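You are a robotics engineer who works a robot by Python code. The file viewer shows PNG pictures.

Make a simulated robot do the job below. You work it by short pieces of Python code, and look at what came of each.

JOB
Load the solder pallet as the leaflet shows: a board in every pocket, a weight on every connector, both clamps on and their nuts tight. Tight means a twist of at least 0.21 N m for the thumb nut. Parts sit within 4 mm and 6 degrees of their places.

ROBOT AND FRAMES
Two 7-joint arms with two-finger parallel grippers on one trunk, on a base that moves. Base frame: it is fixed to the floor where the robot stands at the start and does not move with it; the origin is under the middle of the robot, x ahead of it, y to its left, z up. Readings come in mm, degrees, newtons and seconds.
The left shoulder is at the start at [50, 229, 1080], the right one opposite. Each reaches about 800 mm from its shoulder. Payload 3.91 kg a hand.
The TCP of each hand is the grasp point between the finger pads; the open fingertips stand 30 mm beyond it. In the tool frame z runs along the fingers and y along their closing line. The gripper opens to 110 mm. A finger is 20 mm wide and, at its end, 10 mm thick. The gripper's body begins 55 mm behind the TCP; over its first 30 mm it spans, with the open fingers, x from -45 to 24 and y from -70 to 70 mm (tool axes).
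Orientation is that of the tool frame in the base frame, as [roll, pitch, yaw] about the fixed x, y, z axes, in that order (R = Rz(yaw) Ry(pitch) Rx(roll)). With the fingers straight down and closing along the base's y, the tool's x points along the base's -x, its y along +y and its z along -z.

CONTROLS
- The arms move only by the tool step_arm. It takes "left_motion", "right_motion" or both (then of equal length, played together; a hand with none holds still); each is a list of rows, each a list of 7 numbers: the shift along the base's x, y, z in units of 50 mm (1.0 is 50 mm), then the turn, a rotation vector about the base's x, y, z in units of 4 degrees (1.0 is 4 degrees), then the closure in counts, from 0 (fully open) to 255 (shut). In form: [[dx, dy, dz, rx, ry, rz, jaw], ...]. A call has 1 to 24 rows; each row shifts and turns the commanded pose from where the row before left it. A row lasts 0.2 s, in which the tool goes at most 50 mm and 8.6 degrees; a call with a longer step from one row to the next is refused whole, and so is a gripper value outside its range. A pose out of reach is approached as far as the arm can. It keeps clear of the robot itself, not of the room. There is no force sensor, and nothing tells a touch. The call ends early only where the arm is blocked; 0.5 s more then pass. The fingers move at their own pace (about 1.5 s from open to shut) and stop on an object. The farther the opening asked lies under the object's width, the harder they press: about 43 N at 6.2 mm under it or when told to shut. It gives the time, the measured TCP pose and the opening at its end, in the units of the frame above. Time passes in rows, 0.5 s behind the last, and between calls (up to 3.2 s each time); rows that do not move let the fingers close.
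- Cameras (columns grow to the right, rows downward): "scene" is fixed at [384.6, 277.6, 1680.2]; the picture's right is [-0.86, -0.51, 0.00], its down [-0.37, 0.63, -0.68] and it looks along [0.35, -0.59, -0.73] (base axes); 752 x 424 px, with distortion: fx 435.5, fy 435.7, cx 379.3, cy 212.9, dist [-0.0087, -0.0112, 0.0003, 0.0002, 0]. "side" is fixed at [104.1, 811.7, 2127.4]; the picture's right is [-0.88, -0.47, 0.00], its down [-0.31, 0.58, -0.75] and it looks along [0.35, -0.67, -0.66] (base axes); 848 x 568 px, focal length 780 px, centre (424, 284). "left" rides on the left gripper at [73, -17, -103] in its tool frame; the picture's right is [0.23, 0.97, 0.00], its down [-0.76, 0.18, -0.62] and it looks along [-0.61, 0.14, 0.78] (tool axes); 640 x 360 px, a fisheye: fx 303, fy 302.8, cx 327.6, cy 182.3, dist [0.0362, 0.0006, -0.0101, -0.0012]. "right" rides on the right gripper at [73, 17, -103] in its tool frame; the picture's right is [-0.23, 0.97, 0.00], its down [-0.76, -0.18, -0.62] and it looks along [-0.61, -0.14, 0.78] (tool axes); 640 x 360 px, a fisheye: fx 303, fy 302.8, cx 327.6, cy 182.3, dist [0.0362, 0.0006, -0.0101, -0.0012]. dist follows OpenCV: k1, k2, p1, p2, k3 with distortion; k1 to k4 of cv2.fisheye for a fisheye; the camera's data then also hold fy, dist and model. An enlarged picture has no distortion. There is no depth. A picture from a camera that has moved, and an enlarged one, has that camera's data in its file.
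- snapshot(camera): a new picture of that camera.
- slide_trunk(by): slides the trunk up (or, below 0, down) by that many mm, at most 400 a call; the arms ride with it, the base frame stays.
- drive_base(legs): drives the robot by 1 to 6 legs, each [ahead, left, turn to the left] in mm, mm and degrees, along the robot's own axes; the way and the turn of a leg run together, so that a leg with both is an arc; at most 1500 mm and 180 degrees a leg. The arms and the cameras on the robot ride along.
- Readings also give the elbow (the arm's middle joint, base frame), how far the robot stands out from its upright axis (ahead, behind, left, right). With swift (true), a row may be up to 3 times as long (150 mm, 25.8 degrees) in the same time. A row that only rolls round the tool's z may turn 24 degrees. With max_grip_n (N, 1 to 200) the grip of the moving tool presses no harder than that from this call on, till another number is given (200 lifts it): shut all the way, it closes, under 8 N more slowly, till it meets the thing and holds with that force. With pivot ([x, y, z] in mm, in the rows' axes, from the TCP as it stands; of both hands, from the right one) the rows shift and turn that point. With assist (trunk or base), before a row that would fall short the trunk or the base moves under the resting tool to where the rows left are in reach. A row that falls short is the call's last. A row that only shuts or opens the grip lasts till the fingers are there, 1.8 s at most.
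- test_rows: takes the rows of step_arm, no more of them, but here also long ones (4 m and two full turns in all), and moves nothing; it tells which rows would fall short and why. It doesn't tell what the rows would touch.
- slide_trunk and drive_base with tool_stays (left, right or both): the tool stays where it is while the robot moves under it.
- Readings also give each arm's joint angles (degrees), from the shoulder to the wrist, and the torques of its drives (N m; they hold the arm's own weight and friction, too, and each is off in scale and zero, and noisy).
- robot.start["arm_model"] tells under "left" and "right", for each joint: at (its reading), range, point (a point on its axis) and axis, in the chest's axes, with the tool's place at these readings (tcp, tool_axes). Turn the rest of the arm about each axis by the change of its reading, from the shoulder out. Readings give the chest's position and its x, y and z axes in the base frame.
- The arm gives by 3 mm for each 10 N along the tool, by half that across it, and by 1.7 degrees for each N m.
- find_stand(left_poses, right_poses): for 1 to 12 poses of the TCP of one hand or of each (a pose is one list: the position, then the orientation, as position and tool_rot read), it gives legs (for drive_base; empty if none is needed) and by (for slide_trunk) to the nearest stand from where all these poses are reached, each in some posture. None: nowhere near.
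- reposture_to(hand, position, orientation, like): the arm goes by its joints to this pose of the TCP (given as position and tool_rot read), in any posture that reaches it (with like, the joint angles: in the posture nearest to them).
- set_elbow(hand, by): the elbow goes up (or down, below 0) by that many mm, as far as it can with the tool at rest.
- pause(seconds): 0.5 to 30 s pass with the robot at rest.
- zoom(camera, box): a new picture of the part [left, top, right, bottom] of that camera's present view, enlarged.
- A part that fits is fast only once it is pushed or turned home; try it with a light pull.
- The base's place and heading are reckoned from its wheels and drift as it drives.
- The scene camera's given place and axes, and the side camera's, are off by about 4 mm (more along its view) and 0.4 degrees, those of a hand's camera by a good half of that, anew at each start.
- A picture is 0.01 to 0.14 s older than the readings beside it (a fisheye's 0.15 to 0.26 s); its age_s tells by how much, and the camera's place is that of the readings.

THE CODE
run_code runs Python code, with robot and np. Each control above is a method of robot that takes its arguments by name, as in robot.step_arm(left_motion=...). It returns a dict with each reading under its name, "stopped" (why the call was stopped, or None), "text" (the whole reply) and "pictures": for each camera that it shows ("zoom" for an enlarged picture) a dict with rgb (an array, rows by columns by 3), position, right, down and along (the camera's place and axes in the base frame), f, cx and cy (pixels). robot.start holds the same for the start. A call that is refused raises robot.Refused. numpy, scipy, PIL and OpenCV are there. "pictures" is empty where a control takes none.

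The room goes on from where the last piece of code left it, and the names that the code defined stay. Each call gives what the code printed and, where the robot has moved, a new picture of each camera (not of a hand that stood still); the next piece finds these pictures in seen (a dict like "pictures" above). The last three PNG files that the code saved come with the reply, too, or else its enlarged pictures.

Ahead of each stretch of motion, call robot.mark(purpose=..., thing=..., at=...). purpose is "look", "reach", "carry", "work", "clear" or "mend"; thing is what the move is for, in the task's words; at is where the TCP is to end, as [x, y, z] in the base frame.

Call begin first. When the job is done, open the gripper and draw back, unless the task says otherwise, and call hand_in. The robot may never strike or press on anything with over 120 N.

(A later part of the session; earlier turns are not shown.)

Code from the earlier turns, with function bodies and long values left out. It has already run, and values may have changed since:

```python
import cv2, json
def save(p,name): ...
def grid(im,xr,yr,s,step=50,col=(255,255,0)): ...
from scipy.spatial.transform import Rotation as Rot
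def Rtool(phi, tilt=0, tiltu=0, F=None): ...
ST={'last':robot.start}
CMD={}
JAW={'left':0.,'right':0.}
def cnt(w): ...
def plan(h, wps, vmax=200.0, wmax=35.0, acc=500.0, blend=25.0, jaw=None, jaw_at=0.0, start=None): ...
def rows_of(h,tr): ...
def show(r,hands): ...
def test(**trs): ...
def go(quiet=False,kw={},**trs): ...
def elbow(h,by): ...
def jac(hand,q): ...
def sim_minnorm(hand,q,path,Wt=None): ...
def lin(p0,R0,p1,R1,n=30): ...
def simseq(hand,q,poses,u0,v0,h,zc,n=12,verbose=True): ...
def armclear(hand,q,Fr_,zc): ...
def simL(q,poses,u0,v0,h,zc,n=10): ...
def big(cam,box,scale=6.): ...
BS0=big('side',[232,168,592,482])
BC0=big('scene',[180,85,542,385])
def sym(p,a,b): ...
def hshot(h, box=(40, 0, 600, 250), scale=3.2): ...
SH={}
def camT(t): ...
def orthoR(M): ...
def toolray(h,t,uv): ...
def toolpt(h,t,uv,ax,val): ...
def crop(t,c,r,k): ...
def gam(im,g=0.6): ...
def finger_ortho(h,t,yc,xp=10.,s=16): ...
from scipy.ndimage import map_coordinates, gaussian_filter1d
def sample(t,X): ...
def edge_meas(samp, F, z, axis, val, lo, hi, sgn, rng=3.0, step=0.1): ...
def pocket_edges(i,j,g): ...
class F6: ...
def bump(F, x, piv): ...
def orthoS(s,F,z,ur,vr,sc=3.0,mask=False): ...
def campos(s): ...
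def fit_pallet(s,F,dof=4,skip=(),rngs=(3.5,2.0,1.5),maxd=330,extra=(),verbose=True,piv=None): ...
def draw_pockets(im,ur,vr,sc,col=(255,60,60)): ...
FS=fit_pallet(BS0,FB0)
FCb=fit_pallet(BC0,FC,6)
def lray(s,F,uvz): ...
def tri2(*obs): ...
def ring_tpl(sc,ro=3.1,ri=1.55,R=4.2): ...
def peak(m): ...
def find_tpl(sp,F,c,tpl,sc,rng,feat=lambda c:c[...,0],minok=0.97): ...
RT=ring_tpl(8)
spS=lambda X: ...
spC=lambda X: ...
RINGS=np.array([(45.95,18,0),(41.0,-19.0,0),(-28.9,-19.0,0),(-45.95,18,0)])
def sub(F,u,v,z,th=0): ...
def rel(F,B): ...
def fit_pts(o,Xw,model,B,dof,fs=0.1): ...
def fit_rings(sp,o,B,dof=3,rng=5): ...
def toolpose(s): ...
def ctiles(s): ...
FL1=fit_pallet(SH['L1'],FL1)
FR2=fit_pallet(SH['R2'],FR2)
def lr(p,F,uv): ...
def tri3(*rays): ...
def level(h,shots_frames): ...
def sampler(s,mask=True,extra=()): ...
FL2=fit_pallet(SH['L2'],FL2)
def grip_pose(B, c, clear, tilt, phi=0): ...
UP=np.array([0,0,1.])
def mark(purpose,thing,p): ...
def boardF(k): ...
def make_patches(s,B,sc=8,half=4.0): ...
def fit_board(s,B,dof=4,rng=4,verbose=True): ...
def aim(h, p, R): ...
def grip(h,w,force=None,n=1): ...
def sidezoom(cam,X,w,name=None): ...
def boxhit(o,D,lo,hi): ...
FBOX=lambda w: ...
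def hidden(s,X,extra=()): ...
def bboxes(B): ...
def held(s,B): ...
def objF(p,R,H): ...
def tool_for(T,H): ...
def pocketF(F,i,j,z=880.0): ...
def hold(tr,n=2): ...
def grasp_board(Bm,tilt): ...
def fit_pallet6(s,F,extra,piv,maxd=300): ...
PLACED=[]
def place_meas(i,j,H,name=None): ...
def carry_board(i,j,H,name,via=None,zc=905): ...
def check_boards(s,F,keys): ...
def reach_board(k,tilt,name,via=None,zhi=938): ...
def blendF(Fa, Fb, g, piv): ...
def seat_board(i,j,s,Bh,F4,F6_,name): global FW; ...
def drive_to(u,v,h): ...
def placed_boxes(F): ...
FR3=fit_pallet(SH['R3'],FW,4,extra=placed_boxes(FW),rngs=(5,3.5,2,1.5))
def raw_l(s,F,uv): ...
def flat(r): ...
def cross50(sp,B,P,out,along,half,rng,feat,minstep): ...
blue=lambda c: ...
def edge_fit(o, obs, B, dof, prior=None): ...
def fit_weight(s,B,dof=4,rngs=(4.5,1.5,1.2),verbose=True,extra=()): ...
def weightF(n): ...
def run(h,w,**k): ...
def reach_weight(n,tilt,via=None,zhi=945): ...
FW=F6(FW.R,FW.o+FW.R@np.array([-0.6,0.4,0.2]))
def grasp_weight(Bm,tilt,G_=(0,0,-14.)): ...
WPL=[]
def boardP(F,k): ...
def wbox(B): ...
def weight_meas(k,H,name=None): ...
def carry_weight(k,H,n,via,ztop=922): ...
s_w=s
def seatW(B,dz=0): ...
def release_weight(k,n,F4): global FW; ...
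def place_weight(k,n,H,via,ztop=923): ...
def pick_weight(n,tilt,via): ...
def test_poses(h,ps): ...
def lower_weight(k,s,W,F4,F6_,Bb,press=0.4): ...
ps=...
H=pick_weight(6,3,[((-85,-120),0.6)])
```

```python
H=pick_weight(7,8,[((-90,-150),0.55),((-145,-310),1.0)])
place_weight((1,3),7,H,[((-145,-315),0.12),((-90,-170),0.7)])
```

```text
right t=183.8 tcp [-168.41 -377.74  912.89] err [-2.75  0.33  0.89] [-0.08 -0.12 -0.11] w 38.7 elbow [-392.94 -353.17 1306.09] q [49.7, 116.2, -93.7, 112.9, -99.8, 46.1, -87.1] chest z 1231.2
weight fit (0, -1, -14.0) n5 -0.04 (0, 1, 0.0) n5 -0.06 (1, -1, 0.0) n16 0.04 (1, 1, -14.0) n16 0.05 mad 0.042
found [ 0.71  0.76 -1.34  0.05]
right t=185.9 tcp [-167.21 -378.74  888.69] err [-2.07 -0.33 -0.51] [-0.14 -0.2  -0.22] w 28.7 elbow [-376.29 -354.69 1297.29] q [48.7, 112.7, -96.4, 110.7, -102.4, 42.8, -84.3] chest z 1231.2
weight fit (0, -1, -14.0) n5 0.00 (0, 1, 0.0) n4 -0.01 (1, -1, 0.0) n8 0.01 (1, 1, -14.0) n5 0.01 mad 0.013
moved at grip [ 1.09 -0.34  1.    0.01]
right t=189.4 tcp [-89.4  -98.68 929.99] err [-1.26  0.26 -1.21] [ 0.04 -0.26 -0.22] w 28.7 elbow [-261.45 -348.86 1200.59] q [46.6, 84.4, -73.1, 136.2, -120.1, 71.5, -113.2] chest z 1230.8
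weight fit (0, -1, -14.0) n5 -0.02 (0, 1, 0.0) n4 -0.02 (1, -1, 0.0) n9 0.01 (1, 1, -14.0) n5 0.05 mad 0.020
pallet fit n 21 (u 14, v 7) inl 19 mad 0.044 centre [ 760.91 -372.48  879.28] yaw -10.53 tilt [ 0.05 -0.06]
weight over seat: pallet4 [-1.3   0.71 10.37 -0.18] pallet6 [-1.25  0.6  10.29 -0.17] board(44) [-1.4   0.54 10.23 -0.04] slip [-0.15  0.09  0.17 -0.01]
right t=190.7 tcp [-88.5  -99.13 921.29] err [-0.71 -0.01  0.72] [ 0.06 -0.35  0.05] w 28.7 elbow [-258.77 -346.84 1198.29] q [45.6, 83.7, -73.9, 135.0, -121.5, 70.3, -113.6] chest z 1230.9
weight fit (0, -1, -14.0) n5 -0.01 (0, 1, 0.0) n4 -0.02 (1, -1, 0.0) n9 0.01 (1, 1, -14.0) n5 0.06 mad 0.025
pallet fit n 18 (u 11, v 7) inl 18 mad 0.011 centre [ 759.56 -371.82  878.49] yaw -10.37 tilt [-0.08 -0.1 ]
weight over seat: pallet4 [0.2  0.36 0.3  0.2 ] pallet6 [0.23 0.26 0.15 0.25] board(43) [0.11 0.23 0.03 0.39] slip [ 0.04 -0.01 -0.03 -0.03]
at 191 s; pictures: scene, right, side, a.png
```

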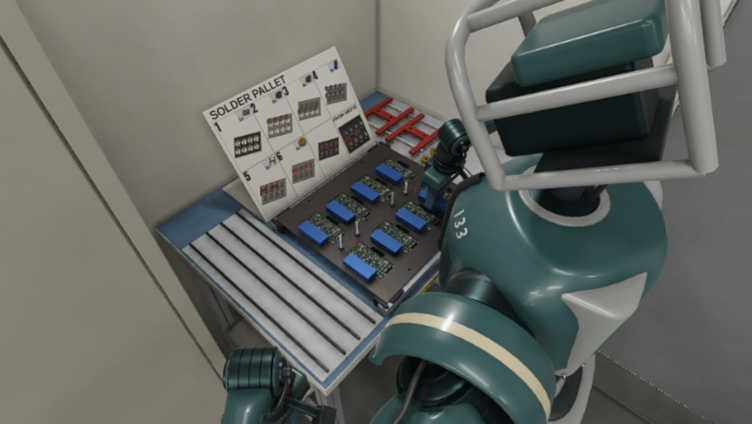

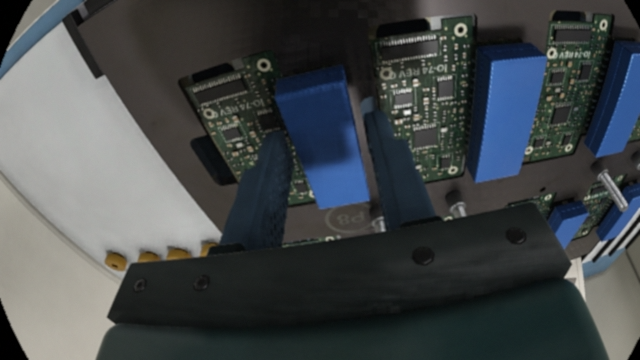

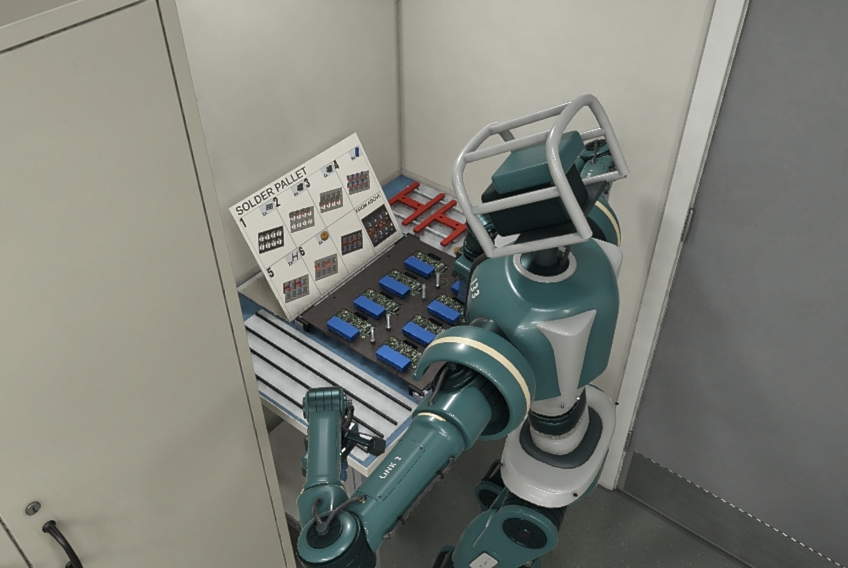

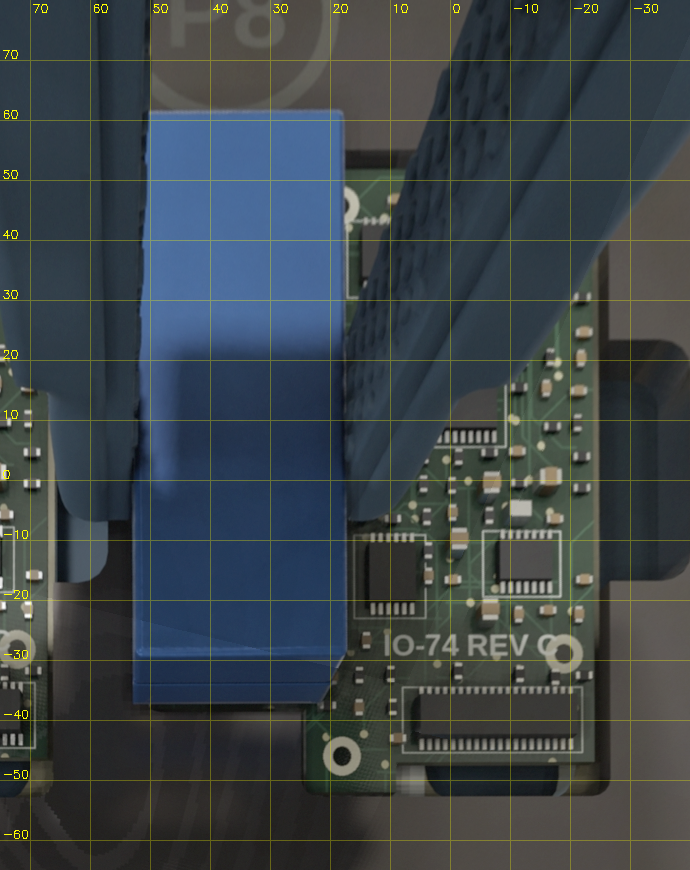

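```python
ur=(75,345);vr=(-435,-225)
save(np.hstack([grid(gam(orthoS(x,F,872,ur,vr,3.2),0.8),ur,vr,3.2,20) for x,F in ((BS0,FS),(SH['R2'],FR2))]),'a.png')
rows=[]
for x,F in ((BS0,FS),(SH['L1'],FL1),(SH['L2'],FL2),(SH['R3'],FR3),(s_w,fit_pallet(s_w,FW,4,verbose=False))):
    rows.append(np.hstack([grid(gam(orthoS(x,F,927.5,(-17,-1),(v-8,v+8),14),0.8),(-17,-1),(v-8,v+8),14,2) for v in (157.25,102.9,-26.2,-80.6)]))
save(np.vstack(rows),'b.png')
ur=(75,215);vr=(-400,-225)
save(grid(gam(orthoS(SH['R4'],FW,872,ur,vr,6),0.8),ur,vr,6,10),'c.png')
```

```text
at 191 s; pictures: a.png, b.png, c.png
```

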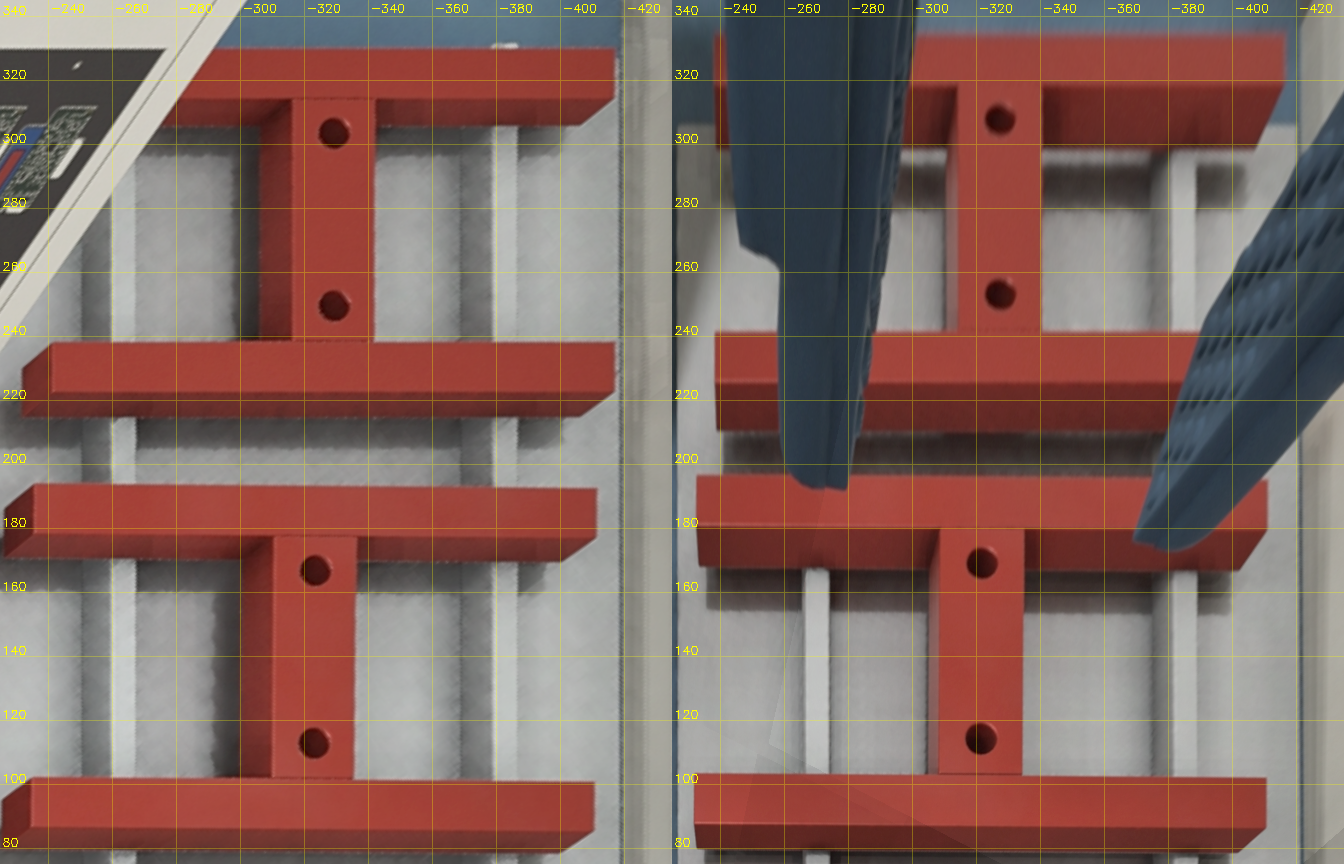

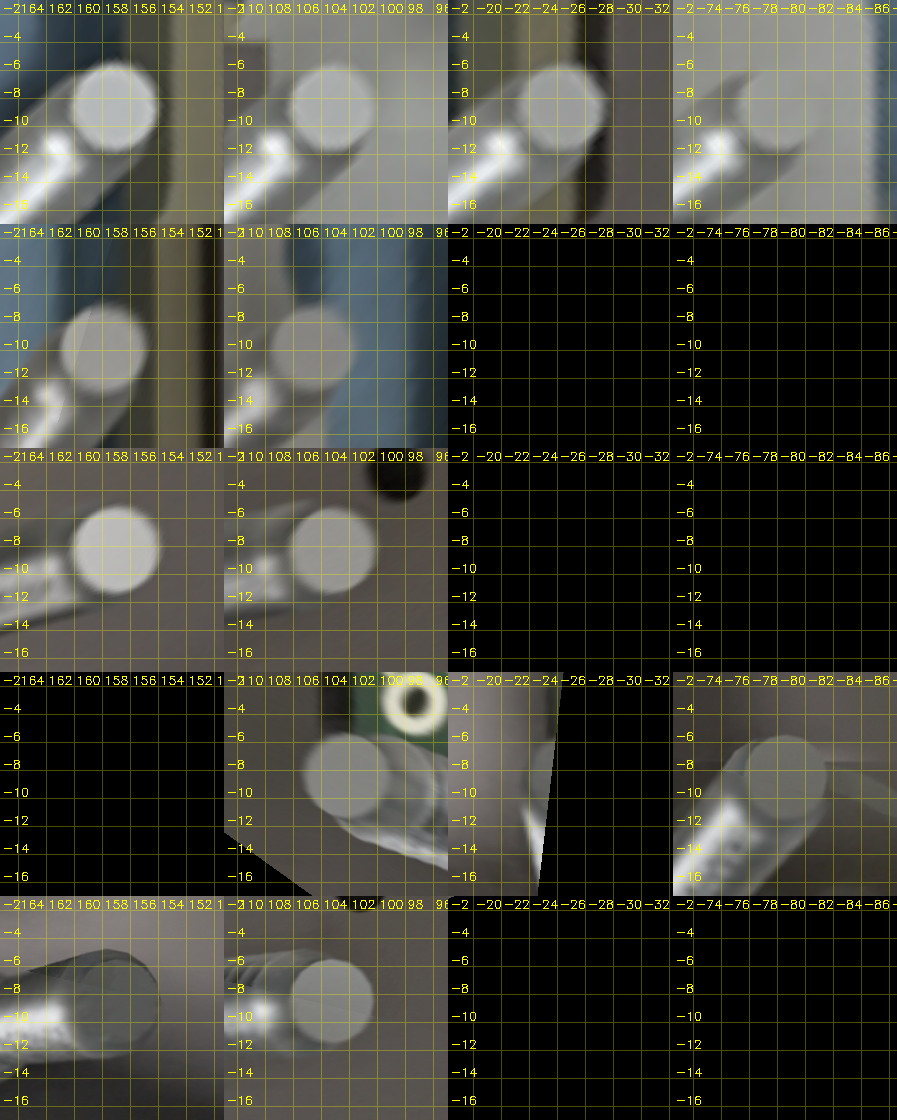

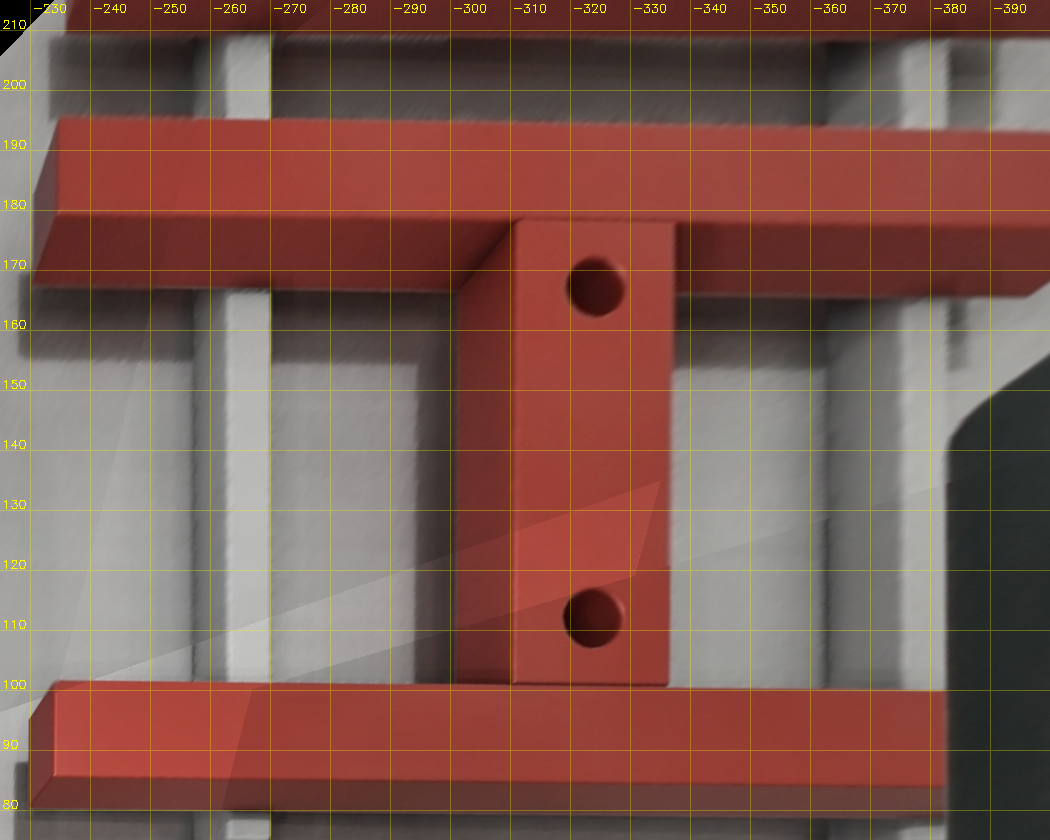

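```python
STUD=np.array([(-8.55,157.1,927.6),(-8.55,103.0,927.6),(-8.55,-26.2,927.6),(-8.55,-80.4,927.6)])
CD=dict(L=88.3,i=38.0,o=53.9,c=13.0,h=9.0,p=27.1,r=4.9)
red=lambda c:c[...,0]-c[...,1]
def cbox(B,m=0.3): return [(B,[CD['i']-m,-CD['L']-m,-CD['h']-m],[CD['o']+m,CD['L']+m,m]),(B,[-CD['o']-m,-CD['L']-m,-CD['h']-m],[-CD['i']+m,CD['L']+m,m]),(B,[-40,-CD['c']-m,-CD['h']-m],[40,CD['c']+m,m])]
def fit_clamp(s,B,dof=4,rngs=(4.5,1.5,1.2),verbose=True,maxd=230):
    sp=sampler(s) if 'tiles' in s else (lambda X:sample(s,X));o=campos(s)
    E=[]
    for sg in (1,-1):
        E+=[(0,sg,CD['o'],-85,85,'o'),(0,sg,-CD['i'],17,85,'i'),(0,sg,-CD['i'],-85,-17,'i'),(1,sg,CD['c'],-35,35,'c'),(1,sg,CD['L'],40,52,'L'),(1,sg,CD['L'],-52,-40,'L')]
    for rng in rngs:
        obs=[];ol=B.l(o)
        for ax,sg,d,lo,hi,nm in E:
            N=np.zeros(3);N[ax]=sg;A=np.zeros(3);A[1-ax]=1;z=-CD['h'] if sg*ol[ax]>d else 0.
            n=int((hi-lo)/5.5)
            for a in lo+(np.arange(n)+0.5)*(hi-lo)/n:
                P=N*d+A*a+[0,0,z]
                if 'tiles' in s and np.linalg.norm(P-ol)>maxd: continue
                e=cross50(sp,B,P,N,A,2.0,rng,red,9)
                if e is not None: obs.append((B.w(P+N*e),P,N,(nm,sg,z)))
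        B,r_=edge_fit(o,obs,B,dof)
    if verbose:
        ks=sorted(set(x[3] for x in obs));print('clamp fit',' '.join('%s%+d/%d n%d %.2f'%(k+(sum(x[3]==k for x in obs),np.median([e for e,x in zip(r_,obs) if x[3]==k]))) for k in ks),'mad %.3f'%np.median(abs(r_)))
    return B
CL=[(138.8,-321.8,-0.5),(275.6,-327.8,0.)];ZC=873.3
for c in CL:
    for x,F,dof in ((BS0,FS,3),(BC0,FCb,3),(SH['R2'],FR2,4)):
        try: print(rel(F,fit_clamp(x,sub(F,c[0],c[1],ZC,c[2]),dof,(2.5,1.5,1.2),maxd=420))[:4])
        except Exception as ex: print(ex)
print(rel(FW,fit_clamp(SH['R4'],sub(FW,*CL[0][:2],ZC,CL[0][2]),4,maxd=330))[:4])
zs=sidezoom('side',(210,-325,873),110,'a.png')
for c in CL: print('now',rel(FS,fit_clamp(zs,sub(FS,c[0],c[1],ZC,c[2]),3,(2.5,1.2)))[:4])
```

```text
clamp fit L-1/0 n4 -0.23 c-1/0 n10 -0.03 c+1/-9 n11 -0.38 i-1/-9 n22 -0.10 i+1/0 n22 -0.11 o-1/-9 n30 -0.36 o+1/0 n30 -0.35 mad 0.266
[ 138.51 -321.13  873.3    -0.52]
clamp fit L-1/0 n2 -0.24 c-1/0 n10 -0.03 c+1/-9 n11 -0.10 i-1/-9 n20 -0.25 i+1/0 n22 -0.13 o-1/-9 n30 -0.33 o+1/0 n30 -0.24 mad 0.226
[ 138.59 -321.19  873.3    -0.5 ]
clamp fit L-1/0 n3 0.16 L+1/0 n4 -0.25 c-1/0 n9 0.06 c+1/-9 n11 0.16 i-1/-9 n5 -0.04 i+1/0 n24 -0.02 o-1/-9 n30 -0.01 o+1/0 n2 0.16 mad 0.046
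[ 138.82 -320.36  874.03   -0.43]
clamp fit L-1/0 n4 -0.22 c-1/0 n10 0.05 c+1/-9 n9 0.08 i-1/-9 n16 -0.05 i+1/0 n22 -0.11 o-1/-9 n30 -0.34 o+1/0 n21 -0.28 mad 0.261
[ 275.   -327.09  873.3    -0.04]
clamp fit L-1/0 n3 0.09 L+1/-9 n1 -0.57 c-1/0 n5 -0.02 c+1/-9 n10 0.09 i-1/-9 n12 -0.12 i+1/0 n22 -0.10 o-1/-9 n26 -0.32 o+1/0 n22 -0.17 mad 0.173
[ 275.23 -327.31  873.3    -0.02]
clamp fit L+1/0 n2 -0.07 c-1/0 n7 0.06 c+1/-9 n9 0.10 o-1/-9 n4 0.00 mad 0.105
[ 275.48 -326.2   873.37    0.52]
clamp fit L+1/-9 n3 -0.55 c-1/0 n9 -0.32 c+1/-9 n11 -0.04 i-1/-9 n12 0.09 i+1/0 n15 0.03 o-1/-9 n22 0.01 o+1/0 n20 0.10 mad 0.049
[ 136.89 -320.71  874.43   -0.67]
clamp fit L-1/0 n2 -0.29 L+1/-9 n1 -0.64 c-1/0 n10 0.03 c+1/-9 n11 0.05 i-1/-9 n22 -0.07 i+1/0 n11 -0.02 o-1/-9 n18 -0.31 o+1/0 n30 -0.25 mad 0.175
now [ 138.29 -321.16  873.3    -0.55]
clamp fit L-1/0 n4 -0.23 c-1/0 n10 0.04 c+1/-9 n11 0.05 i-1/-9 n15 -0.02 i+1/0 n22 -0.08 o-1/-9 n30 -0.26 o+1/0 n22 -0.21 mad 0.177
now [ 274.88 -327.21  873.3    -0.05]
at 191 s; pictures: a.png
```

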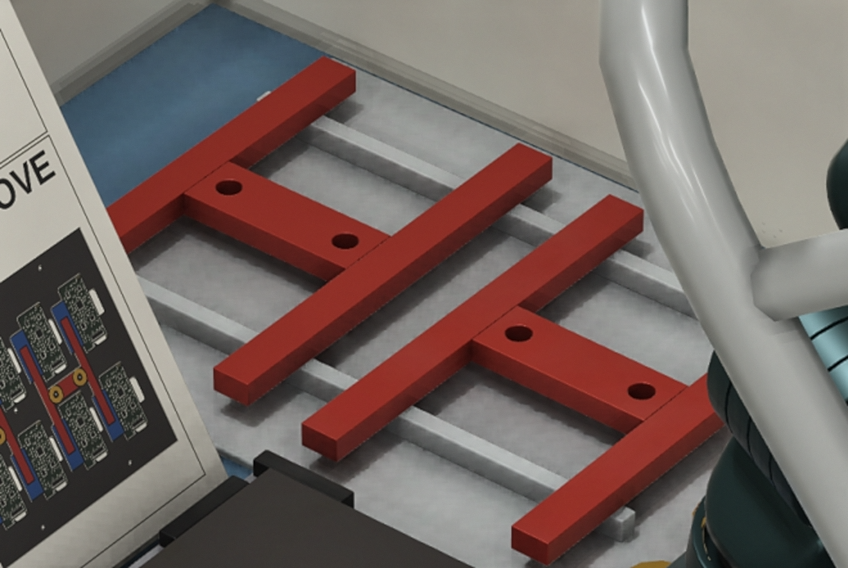

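```python
CD.update(o=53.62,i=38.1,L=88.05,c=13.02);CL=[(138.5,-321.0,-0.52),(275.0,-327.0,-0.04)];ZC=873.5
p0,R0=CMD['right'];pk=FW.w([-55,-280,968]);Rk=Rtool(-12,12,F=FW)
mark('reach','clamp 1',FW.w([60,-228,968]))
run('right',[([p0[0],p0[1],FW.w([0,0,955])[2]],R0),(pk,Rk)],vmax=200,blend=20)
r=drive_to(-406,128,22)
SH['R5']=hshot('right',box=(20,0,640,260),scale=4)
def all_boxes(F): return placed_boxes(F)+[b for kk in WPL for b in wbox(seatW(boardP(F,kk)))]
FR5=fit_pallet(SH['R5'],FW,4,extra=all_boxes(FW),rngs=(5,3.5,2,1.5))
```

```text
right t=193.4 tcp [ -56.48 -279.63  967.19] err [-1.48  0.37 -0.81] [-0.12 -0.08 -0.15] w 38.6 elbow [-353.97 -360.61 1282.29] q [50.2, 107.5, -74.4, 119.0, -99.6, 55.2, -140.3] chest z 1228.6
from [-441.18  162.03 1230.19] 10.056589605583143 leg [ 24.42 -42.42] 11.943410394416857
now [-406.61  128.1  1229.69] 22.096295963780214 None
left t=194.9 tcp [-273.73  510.78  963.39] err [0. 0. 0.] [0. 0. 0.] w 29.3 elbow [-528.7   655.74 1211.69] q [57.0, 85.8, -75.6, 140.9, -106.0, 80.4, -124.0] chest z 1228.1
right t=194.9 tcp [  60.86 -223.69  967.09] err [0. 0. 0.] [0. 0. 0.] w 38.6 elbow [-210.37 -365.33 1283.39] q [50.2, 107.5, -74.4, 119.0, -99.7, 55.2, -140.2] chest z 1228.1
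pallet fit n 30 (u 18, v 12) inl 27 mad 0.056 centre [ 758.73 -371.22  878.09] yaw -10.30 tilt [0. 0.]
at 195 s; pictures: scene, right, left, side, 1012_zoom.png, 1013_zoom.png, 1014_zoom.png
```

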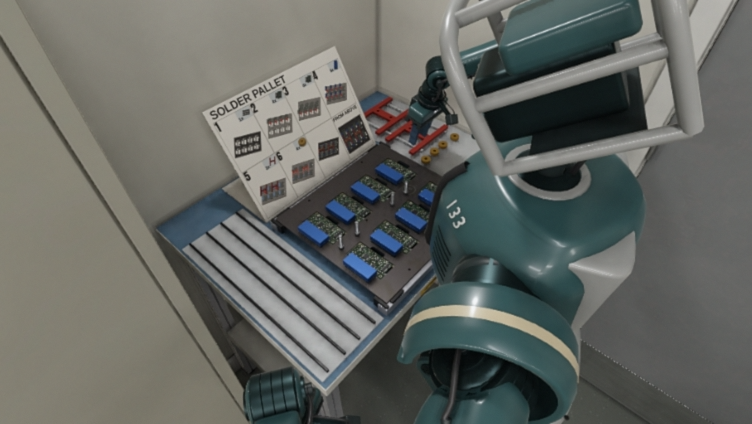

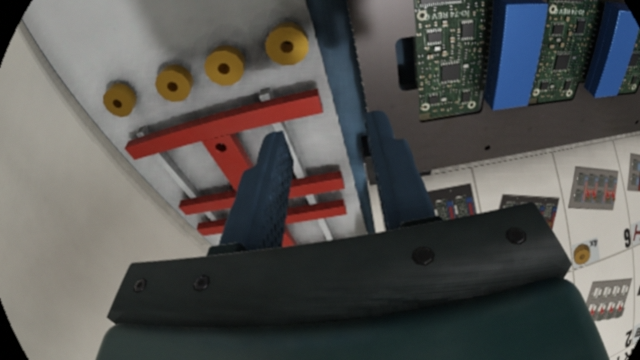

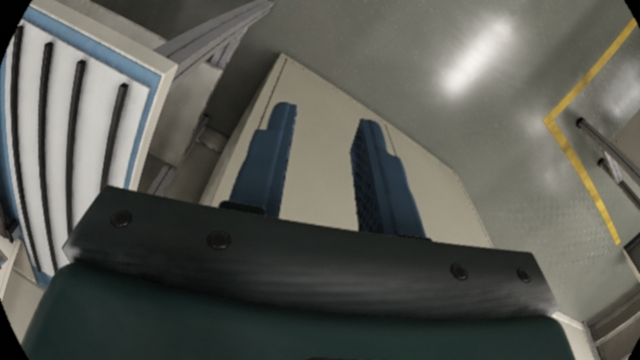

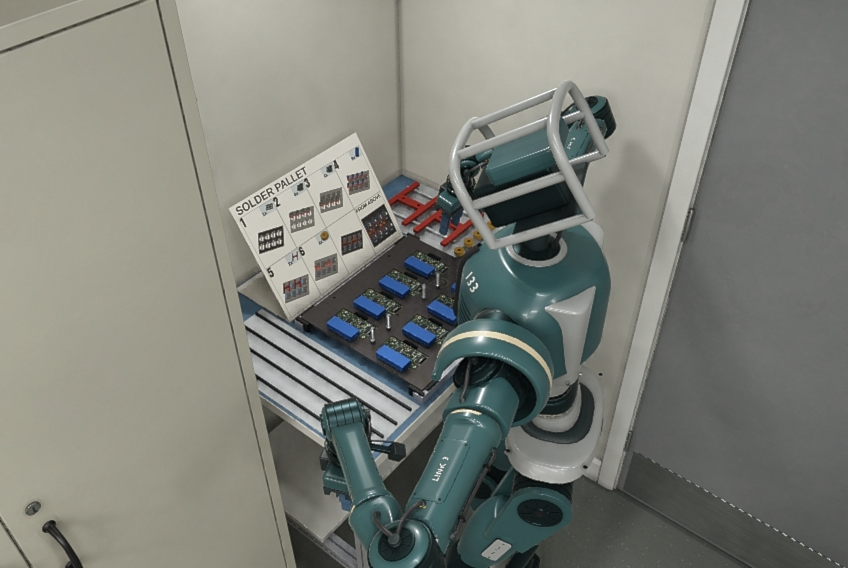

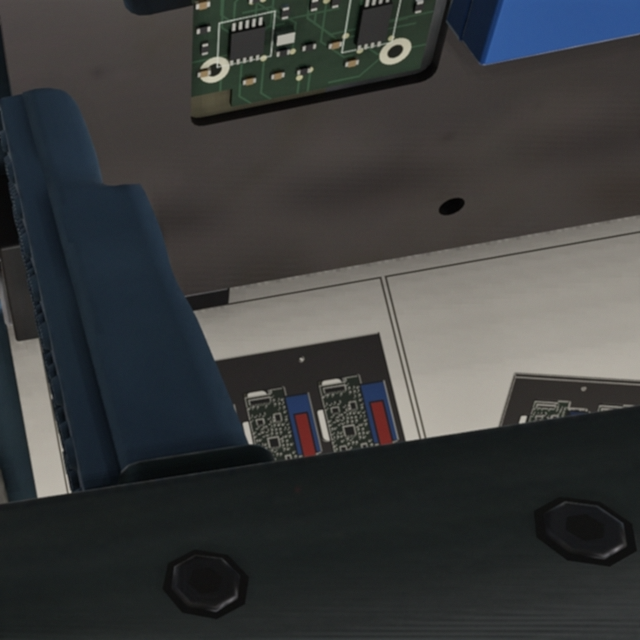

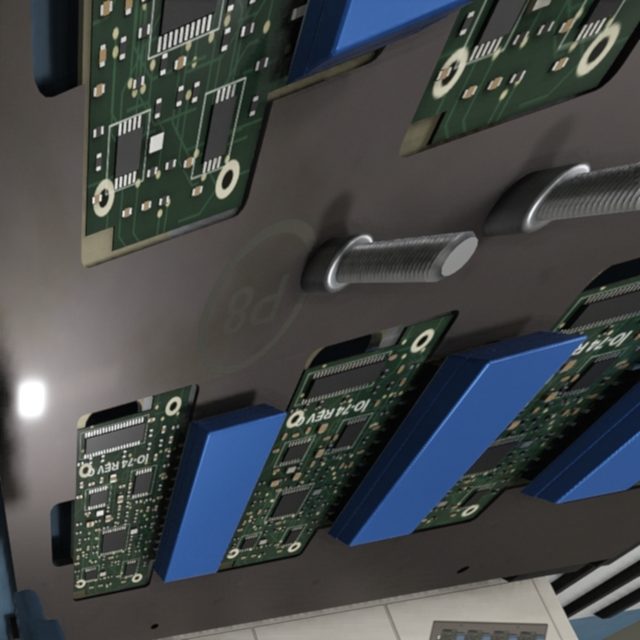

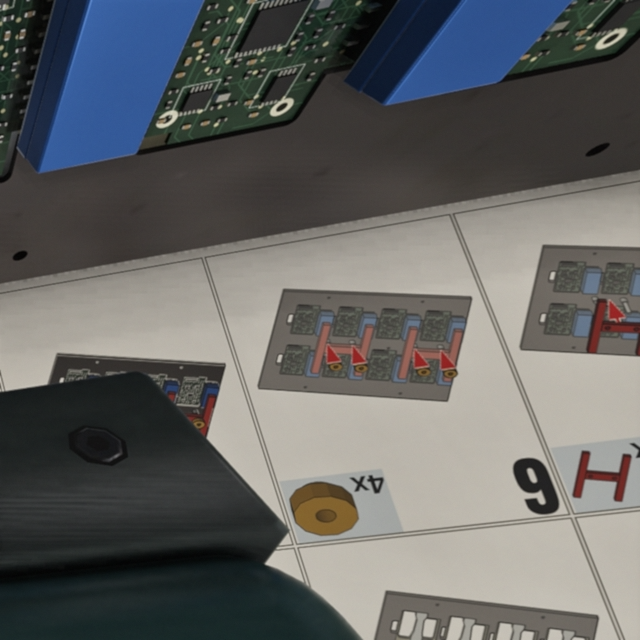

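```python
FW=FR5;rb=FW.l(ST['last']['chest position'])
def clampF(n): c=CL[n];return sub(FW,c[0],c[1],ZC,c[2])
ZCS=879.5+22.65+9
def clampT(F,n,z=None): c=STUD[2*n:2*n+2].mean(0);return sub(F,c[0],c[1],ZCS if z is None else z,-90)
GCL=[0,0,-9.]
ps=[]
for n_,t_ in ((0,6),(1,16)):
    p,R=grip_pose(clampF(n_),GCL,-3,t_);p2,R2=grip_pose(clampT(FW,n_),GCL,-3,t_)
    ps+=[(p+UP*60,R),(p,R),(p+UP*75,R),(p2+UP*38,R2),(p2,R2),(p2+UP*38,R2)]
print(test_poses('right',ps))
def reach_clamp(n,tilt,w0=()):
    B=clampF(n);p,R=grip_pose(B,GCL,-3,tilt);mark('reach','clamp %d'%(n+1),p)
    run('right',list(w0)+[(p+UP*52,R),(p+UP*24,R)],vmax=200,wmax=40,acc=400,blend=18)
    s=hshot('right',box=(60,0,600,240),scale=4)
    Bm=fit_clamp(s,B,4);print('found',rel(B,Bm)[:4])
    save(grid(gam(orthoS(s,Bm,0,(-70,70),(-100,100),5,True),0.8),(-70,70),(-100,100),5,10),'a.png')
    return s,Bm
s,Bm=reach_clamp(0,6)
```

```text
right hand would fall short: row 7, 8, 9 (row 7: joint 7 at its end (1 is at the shoulder); short by 15.0 mm and 3.0 degrees; another posture of the arm reaches the last pose; with assist the robot looks for a place from which the rows are in reach)
right t=196.7 tcp [ 136.62 -320.11  915.11] err [ 1.26  0.87 -1.27] [ 0.1  -0.    0.33] w 38.6 elbow [-148.78 -349.73 1235.01] q [47.0, 93.4, -73.9, 83.0, -85.2, 57.8, -168.4] chest z 1228.1
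clamp fit c-1/0 n12 0.09 c+1/-9 n12 0.08 i-1/-9 n8 0.79 o-1/-9 n30 -0.00 o+1/0 n13 0.01 mad 0.051
found [0.71 1.5  0.27 0.06]
at 197 s; pictures: scene, right, side, a.png
```

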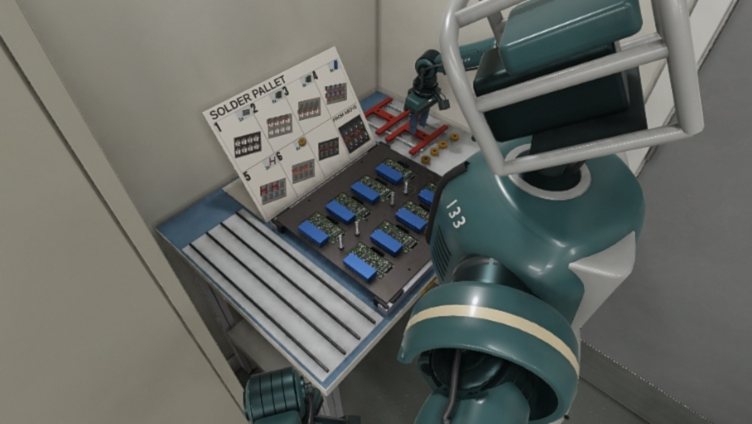

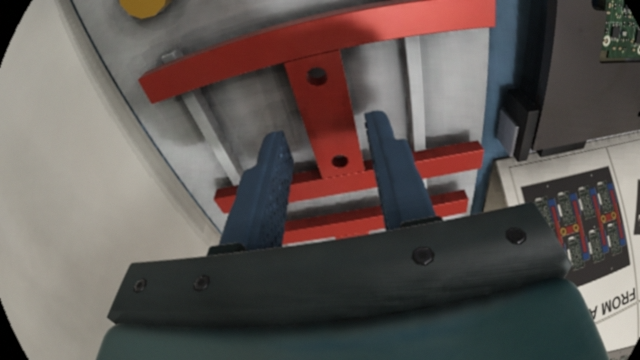

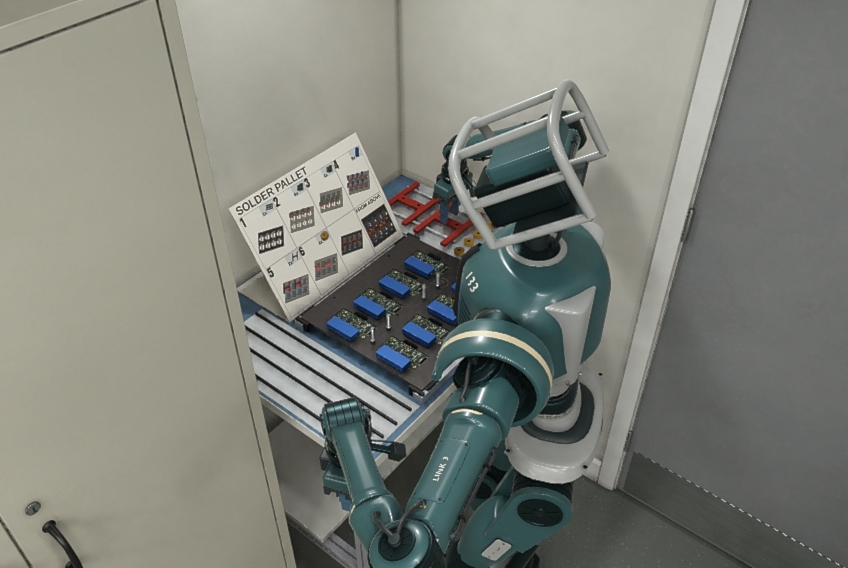

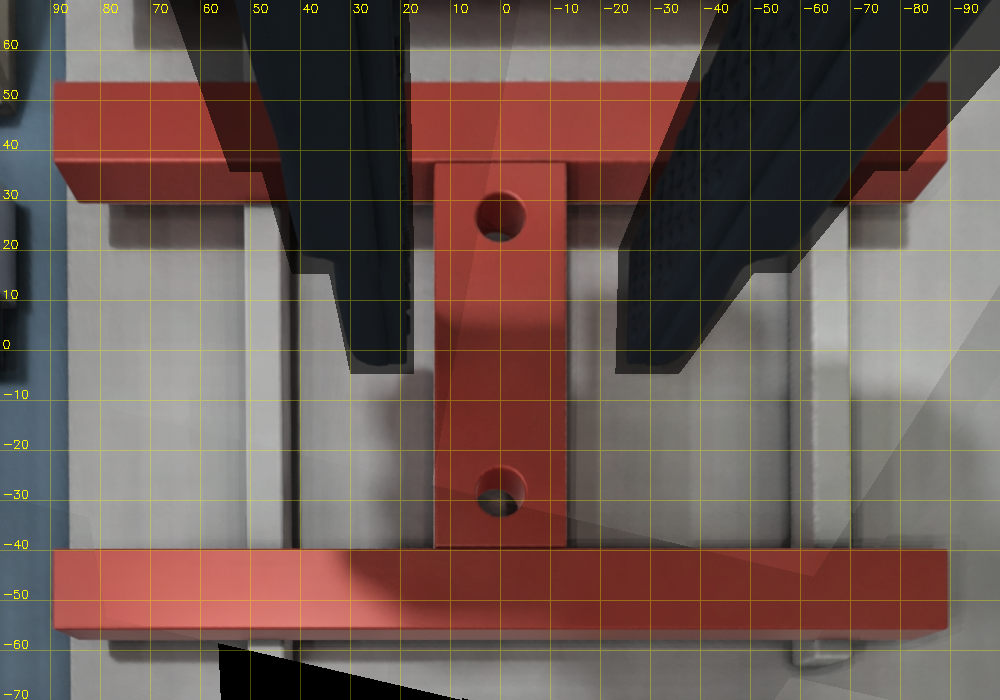

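```python
def step_edge(sp,B,P,out,along,half,rng,ch=0,minrel=0.13):
    # bright inside -> dark along 'out'
    t=np.arange(-rng,rng+1e-6,0.06);a=np.linspace(-half,half,7)
    c,ok=sp(B.w(np.array(P)+t[None,:,None]*np.array(out)+a[:,None,None]*np.array(along)))
    if not ok.all(): return None
    f=c.mean(0)[:,ch];g=-gaussian_filter1d(f,2.5,order=1);k=int(np.argmax(g));w=7
    if k<w or k>len(t)-w-1: return None
    if f[k-w]-f[k+w]<minrel*f[k-w]: return None
    den=g[k-1]-2*g[k]+g[k+1];return t[k]+(0.5*(g[k-1]-g[k+1])/den if den<0 else 0)*0.06
def hole_obs(sp,B,c,r,rng,n=28,minrel=0.13):
    out=[]
    for a in np.arange(n)*2*np.pi/n:
        N=-np.array([np.cos(a),np.sin(a),0]);P=np.array(c,float)-N*r;e=step_edge(sp,B,P,N,[-N[1],N[0],0],0.35,rng,0,minrel)
        if e is not None: out.append((B.w(P+N*e),P,N,('hole',int(np.sign(c[0])),0)))
    return out
def fit_clamp(s,B,dof=4,rngs=(4,2.2,1.4,1.2),verbose=True,maxd=230):
    sp=sampler(s) if 'tiles' in s else (lambda X:sample(s,X));o=campos(s);E=[]
    for sg in (1,-1):
        E+=[(0,sg,CD['o'],-85,85,'o'),(0,sg,-CD['i'],17,85,'i'),(0,sg,-CD['i'],-85,-17,'i'),(1,sg,CD['c'],-35,35,'c'),(1,sg,CD['L'],40,52,'L'),(1,sg,CD['L'],-52,-40,'L')]
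    for rng in rngs:
        obs=[];ol=B.l(o)
        for ax,sg,d,lo,hi,nm in E:
            N=np.zeros(3);N[ax]=sg;A=np.zeros(3);A[1-ax]=1;z=0.
            if sg*ol[ax]>d:
                if nm=='c' and (sg*ol[ax]-d)/ol[2]<0.06: z=-CD['h']
                elif 'tiles' in s: continue
                else: z=-CD['h']
            n=int((hi-lo)/(3.9 if nm=='L' else 6.5))
            for a in lo+(np.arange(n)+0.5)*(hi-lo)/n:
                P=N*d+A*a+[0,0,z]
                if 'tiles' in s and np.linalg.norm(P-ol)>maxd: continue
                e=cross50(sp,B,P,N,A,1.7,rng,red,9)
                if e is not None: obs.append((B.w(P+N*e),P,N,(nm,sg,z)))
        if rng<3:
            for sg in (1,-1): obs+=hole_obs(sp,B,[sg*CD['p'],0,0],CD['r'],min(rng,1.5))
        B,r_=edge_fit(o,obs,B,dof)
    if verbose:
        ks=sorted(set(x[3] for x in obs));print('clamp fit',' '.join('%s%+d/%d n%d %.2f'%(k+(sum(x[3]==k for x in obs),np.median([e for e,x in zip(r_,obs) if x[3]==k]))) for k in ks),'mad %.3f'%np.median(abs(r_)))
    return B
def draw_clamp(s,B,name):
    im=gam(orthoS(s,B,0,(-70,70),(-100,100),6),0.8);f=lambda P:np.round(np.stack([(100-np.array(P)[:,1])*6,(70-np.array(P)[:,0])*6],1)*16).astype(np.int32)
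    for sg in (1,-1):
        cv2.polylines(im,[f([(sg*CD['i'],CD['L']),(sg*CD['o'],CD['L']),(sg*CD['o'],-CD['L']),(sg*CD['i'],-CD['L'])])],True,(0,255,255),1,cv2.LINE_AA,4)
        cv2.polylines(im,[f([(sg*CD['p']+CD['r']*np.cos(a),CD['r']*np.sin(a)) for a in np.linspace(0,6.28,40)])],True,(0,255,255),1,cv2.LINE_AA,4)
        cv2.polylines(im,[f([(-CD['i'],sg*CD['c']),(CD['i'],sg*CD['c'])])],False,(0,255,255),1,cv2.LINE_AA,4)
    save(im,name)
Bm=fit_clamp(s,clampF(0),4);print(rel(clampF(0),Bm));print(rel(clampF(0),fit_clamp(s,Bm,6,(1.2,))));draw_clamp(s,Bm,'a.png')
```

```text
clamp fit L-1/0 n4 -0.02 L+1/0 n6 -0.01 c-1/0 n10 -0.12 c+1/-9 n10 -0.15 hole-1/0 n27 0.09 hole+1/0 n28 0.03 i+1/0 n20 -0.07 o+1/0 n11 0.03 mad 0.075
[-1.6   1.76  2.46  0.08  0.    0.  ]
clamp fit L-1/0 n4 0.01 L+1/0 n6 0.01 c-1/0 n10 -0.11 c+1/-9 n10 -0.15 hole-1/0 n27 0.09 hole+1/0 n28 0.03 i+1/0 n20 -0.06 o+1/0 n11 0.03 mad 0.075
[-1.59  1.75  2.44  0.08  0.05 -0.01]
at 197 s; pictures: a.png
```

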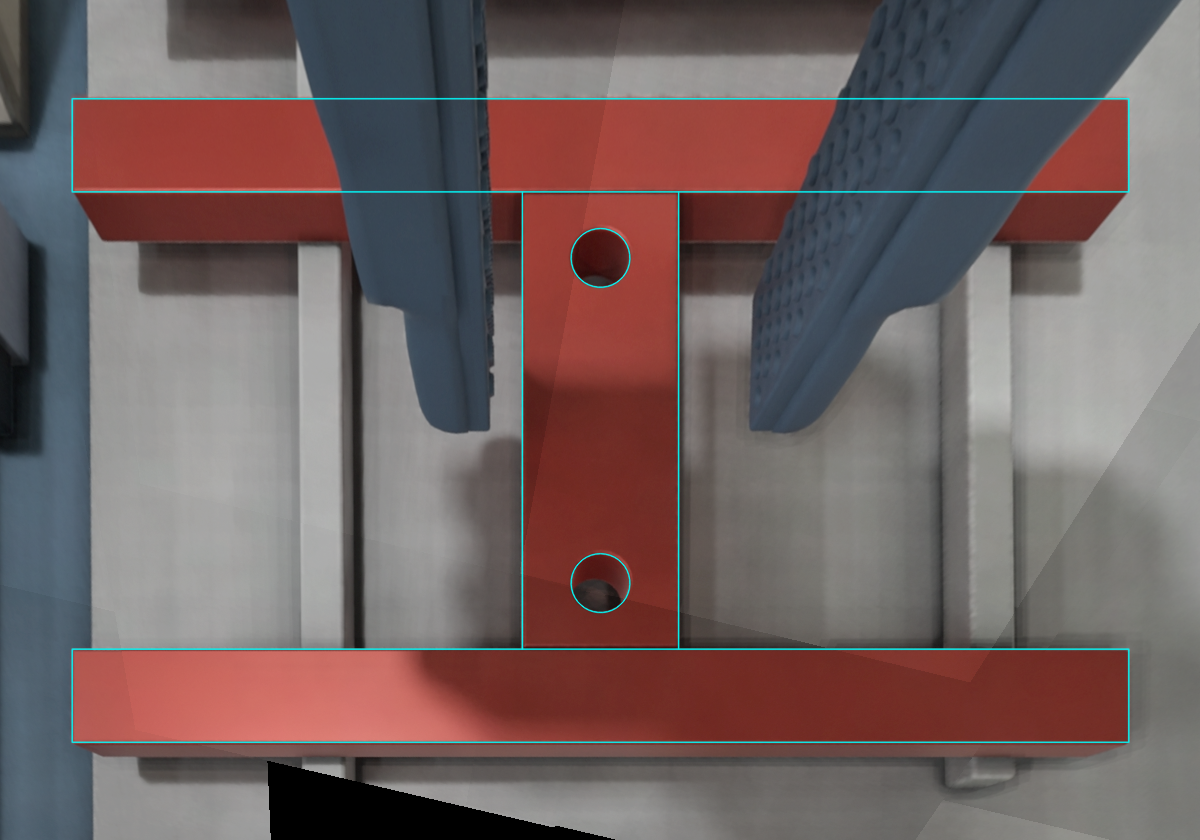

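```python
def grasp_clamp(Bm,tilt,phi=0):
    p,R=aim('right',*grip_pose(Bm,GCL,-3,tilt,phi))
    tr=plan('right',[(p+UP*14,R),(p,R)],vmax=50,acc=150,blend=3)
    r=go(right=tr+[(p,R,JAW['right']),(p,R,255.)],kw={'max_grip_n':43})
    s=hshot('right',box=(40,0,620,240),scale=4);Bg=fit_clamp(s,Bm,4);print('moved at grip',rel(Bm,Bg)[:4])
    assert 22<r['right_gripper_width']<28
    return held(s,Bg)
CPL=[]
def clamp_meas(n,H,name=None):
    s=hshot('right',box=(0,0,640,250),scale=4)
    C=fit_clamp(s,objF(*toolpose(s),H),6,rngs=(2.2,1.4,1.2))
    ex=cbox(C)+all_boxes(FW)+[b for m in CPL for b in cbox(clampT(FW,m))]
    piv=np.r_[STUD[2*n:2*n+2].mean(0)[:2],881];F4,F6_=fit_pallet6(s,FW,ex,piv)
    # boards' texture as a second reference
    sp=sampler(s,True,ex);o=campos(s);Xw=[];Mm=[]
    for k in PLACED:
        B=boardP(F4,k)
        if np.linalg.norm(B.o-o)>240: continue
        for m in RINGS:
            a=find_tpl(sp,B,m,RT,8,2)
            if a and a[1]>0.7: Xw.append(B.w(a[0]));Mm.append(F4.l(B.w(m))-piv)
    txt=''
    if len(Xw)>=3:
        Fb,r_=fit_pts(o,np.array(Xw),np.array(Mm),sub(F4,*piv),4,0.1);Fb=sub(Fb,*-piv);txt='rings(%d) %s'%(len(Xw),FS_(Fb,n,C))
    print('clamp over seat (u,v,z,yaw): pallet4',FS_(F4,n,C),'pallet6',FS_(F6_,n,C),txt,'slip',rel(objF(*toolpose(s),H),C))
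    if name: draw_clamp(s,C,name)
    return s,C,F4,F6_
def FS_(F,n,C):
    e=rel(F,C);c=STUD[2*n:2*n+2].mean(0);return np.array([e[0]-c[0],e[1]-c[1],e[2]-ZCS,(e[3]+180)%180-90,e[4],e[5]])
def carry_clamp(n,H,via,T=None):
    T=T or clampT(FW,n);p,R=tool_for(T,H);p0,R0=CMD['right'];mark('carry','clamp %d'%(n+1),p)
    hi=p[2]+953-ZCS;rv=Rot.from_matrix(R@R0.T).as_rotvec()
    w=[([p0[0],p0[1],hi],R0)]+[([*FW.w([*x,0])[:2],hi],Rot.from_rotvec(fr*rv).as_matrix()@R0) for x,fr in via]+[([p[0],p[1],hi],R)]
    tr=plan('right',w,vmax=190,wmax=36,acc=350,blend=22)
    tr+=hold(plan('right',[(p+UP*(940.3-ZCS),R)],vmax=20,acc=80,start=(tr[-1][0],tr[-1][1])))
    t=test(right=tr)
    if 'every row' not in t: raise RuntimeError(t)
    print(len(tr),'rows');go(right=tr)
    return clamp_meas(n,H,'a.png')
H=grasp_clamp(blendF(clampF(0),Bm,0.7,[0,0,0]),6)
s,C,F4,F6_=carry_clamp(0,H,[])
```

```text
right t=198.6 tcp [ 135.91 -321.25  894.91] err [ 1.66 -1.52  0.8 ] [ 0.07 -0.   -0.2 ] w 25.5 elbow [-145.11 -349.26 1224.81] q [45.5, 91.7, -75.2, 81.7, -85.3, 55.0, -167.8] chest z 1228.1
clamp fit L-1/0 n4 0.00 L+1/0 n6 0.01 c-1/0 n5 -0.12 c+1/-9 n3 -0.34 hole-1/0 n22 0.05 hole+1/0 n28 0.01 i+1/0 n20 -0.03 o+1/0 n8 0.01 mad 0.046
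moved at grip [-0.16 -0.27 -0.36 -0.09]
25 rows
right t=204.2 tcp [ -6.93 132.42 960.01] err [ 1.36 -0.61  0.47] [0.1  0.22 0.25] w 25.4 elbow [  12.   -147.82 1136.31] q [66.9, 39.6, -79.8, 116.9, -106.9, 99.5, 7.3] chest z 1228.5
clamp fit L-1/0 n4 0.01 L+1/0 n6 0.01 c-1/0 n5 -0.19 c+1/-9 n3 -0.36 hole-1/0 n28 -0.01 hole+1/0 n28 0.02 i+1/0 n20 -0.02 o+1/0 n5 0.05 mad 0.043
pallet fit n 14 (u 8, v 6) inl 14 mad 0.002 centre [ 758.11 -370.69  879.02] yaw -10.46 tilt [-0.19  0.  ]
clamp over seat (u,v,z,yaw): pallet4 [ 0.46 -0.3  28.28  0.24 -0.11 -0.35] pallet6 [-0.04 -0.29 28.26  0.33 -0.11 -0.16] rings(3) [ 0.59 -0.44 28.15  0.21 -0.11 -0.35] slip [-0.14 -0.08  0.07 -0.01 -0.1  -0.01]
at 204 s; pictures: scene, right, side, a.png
```

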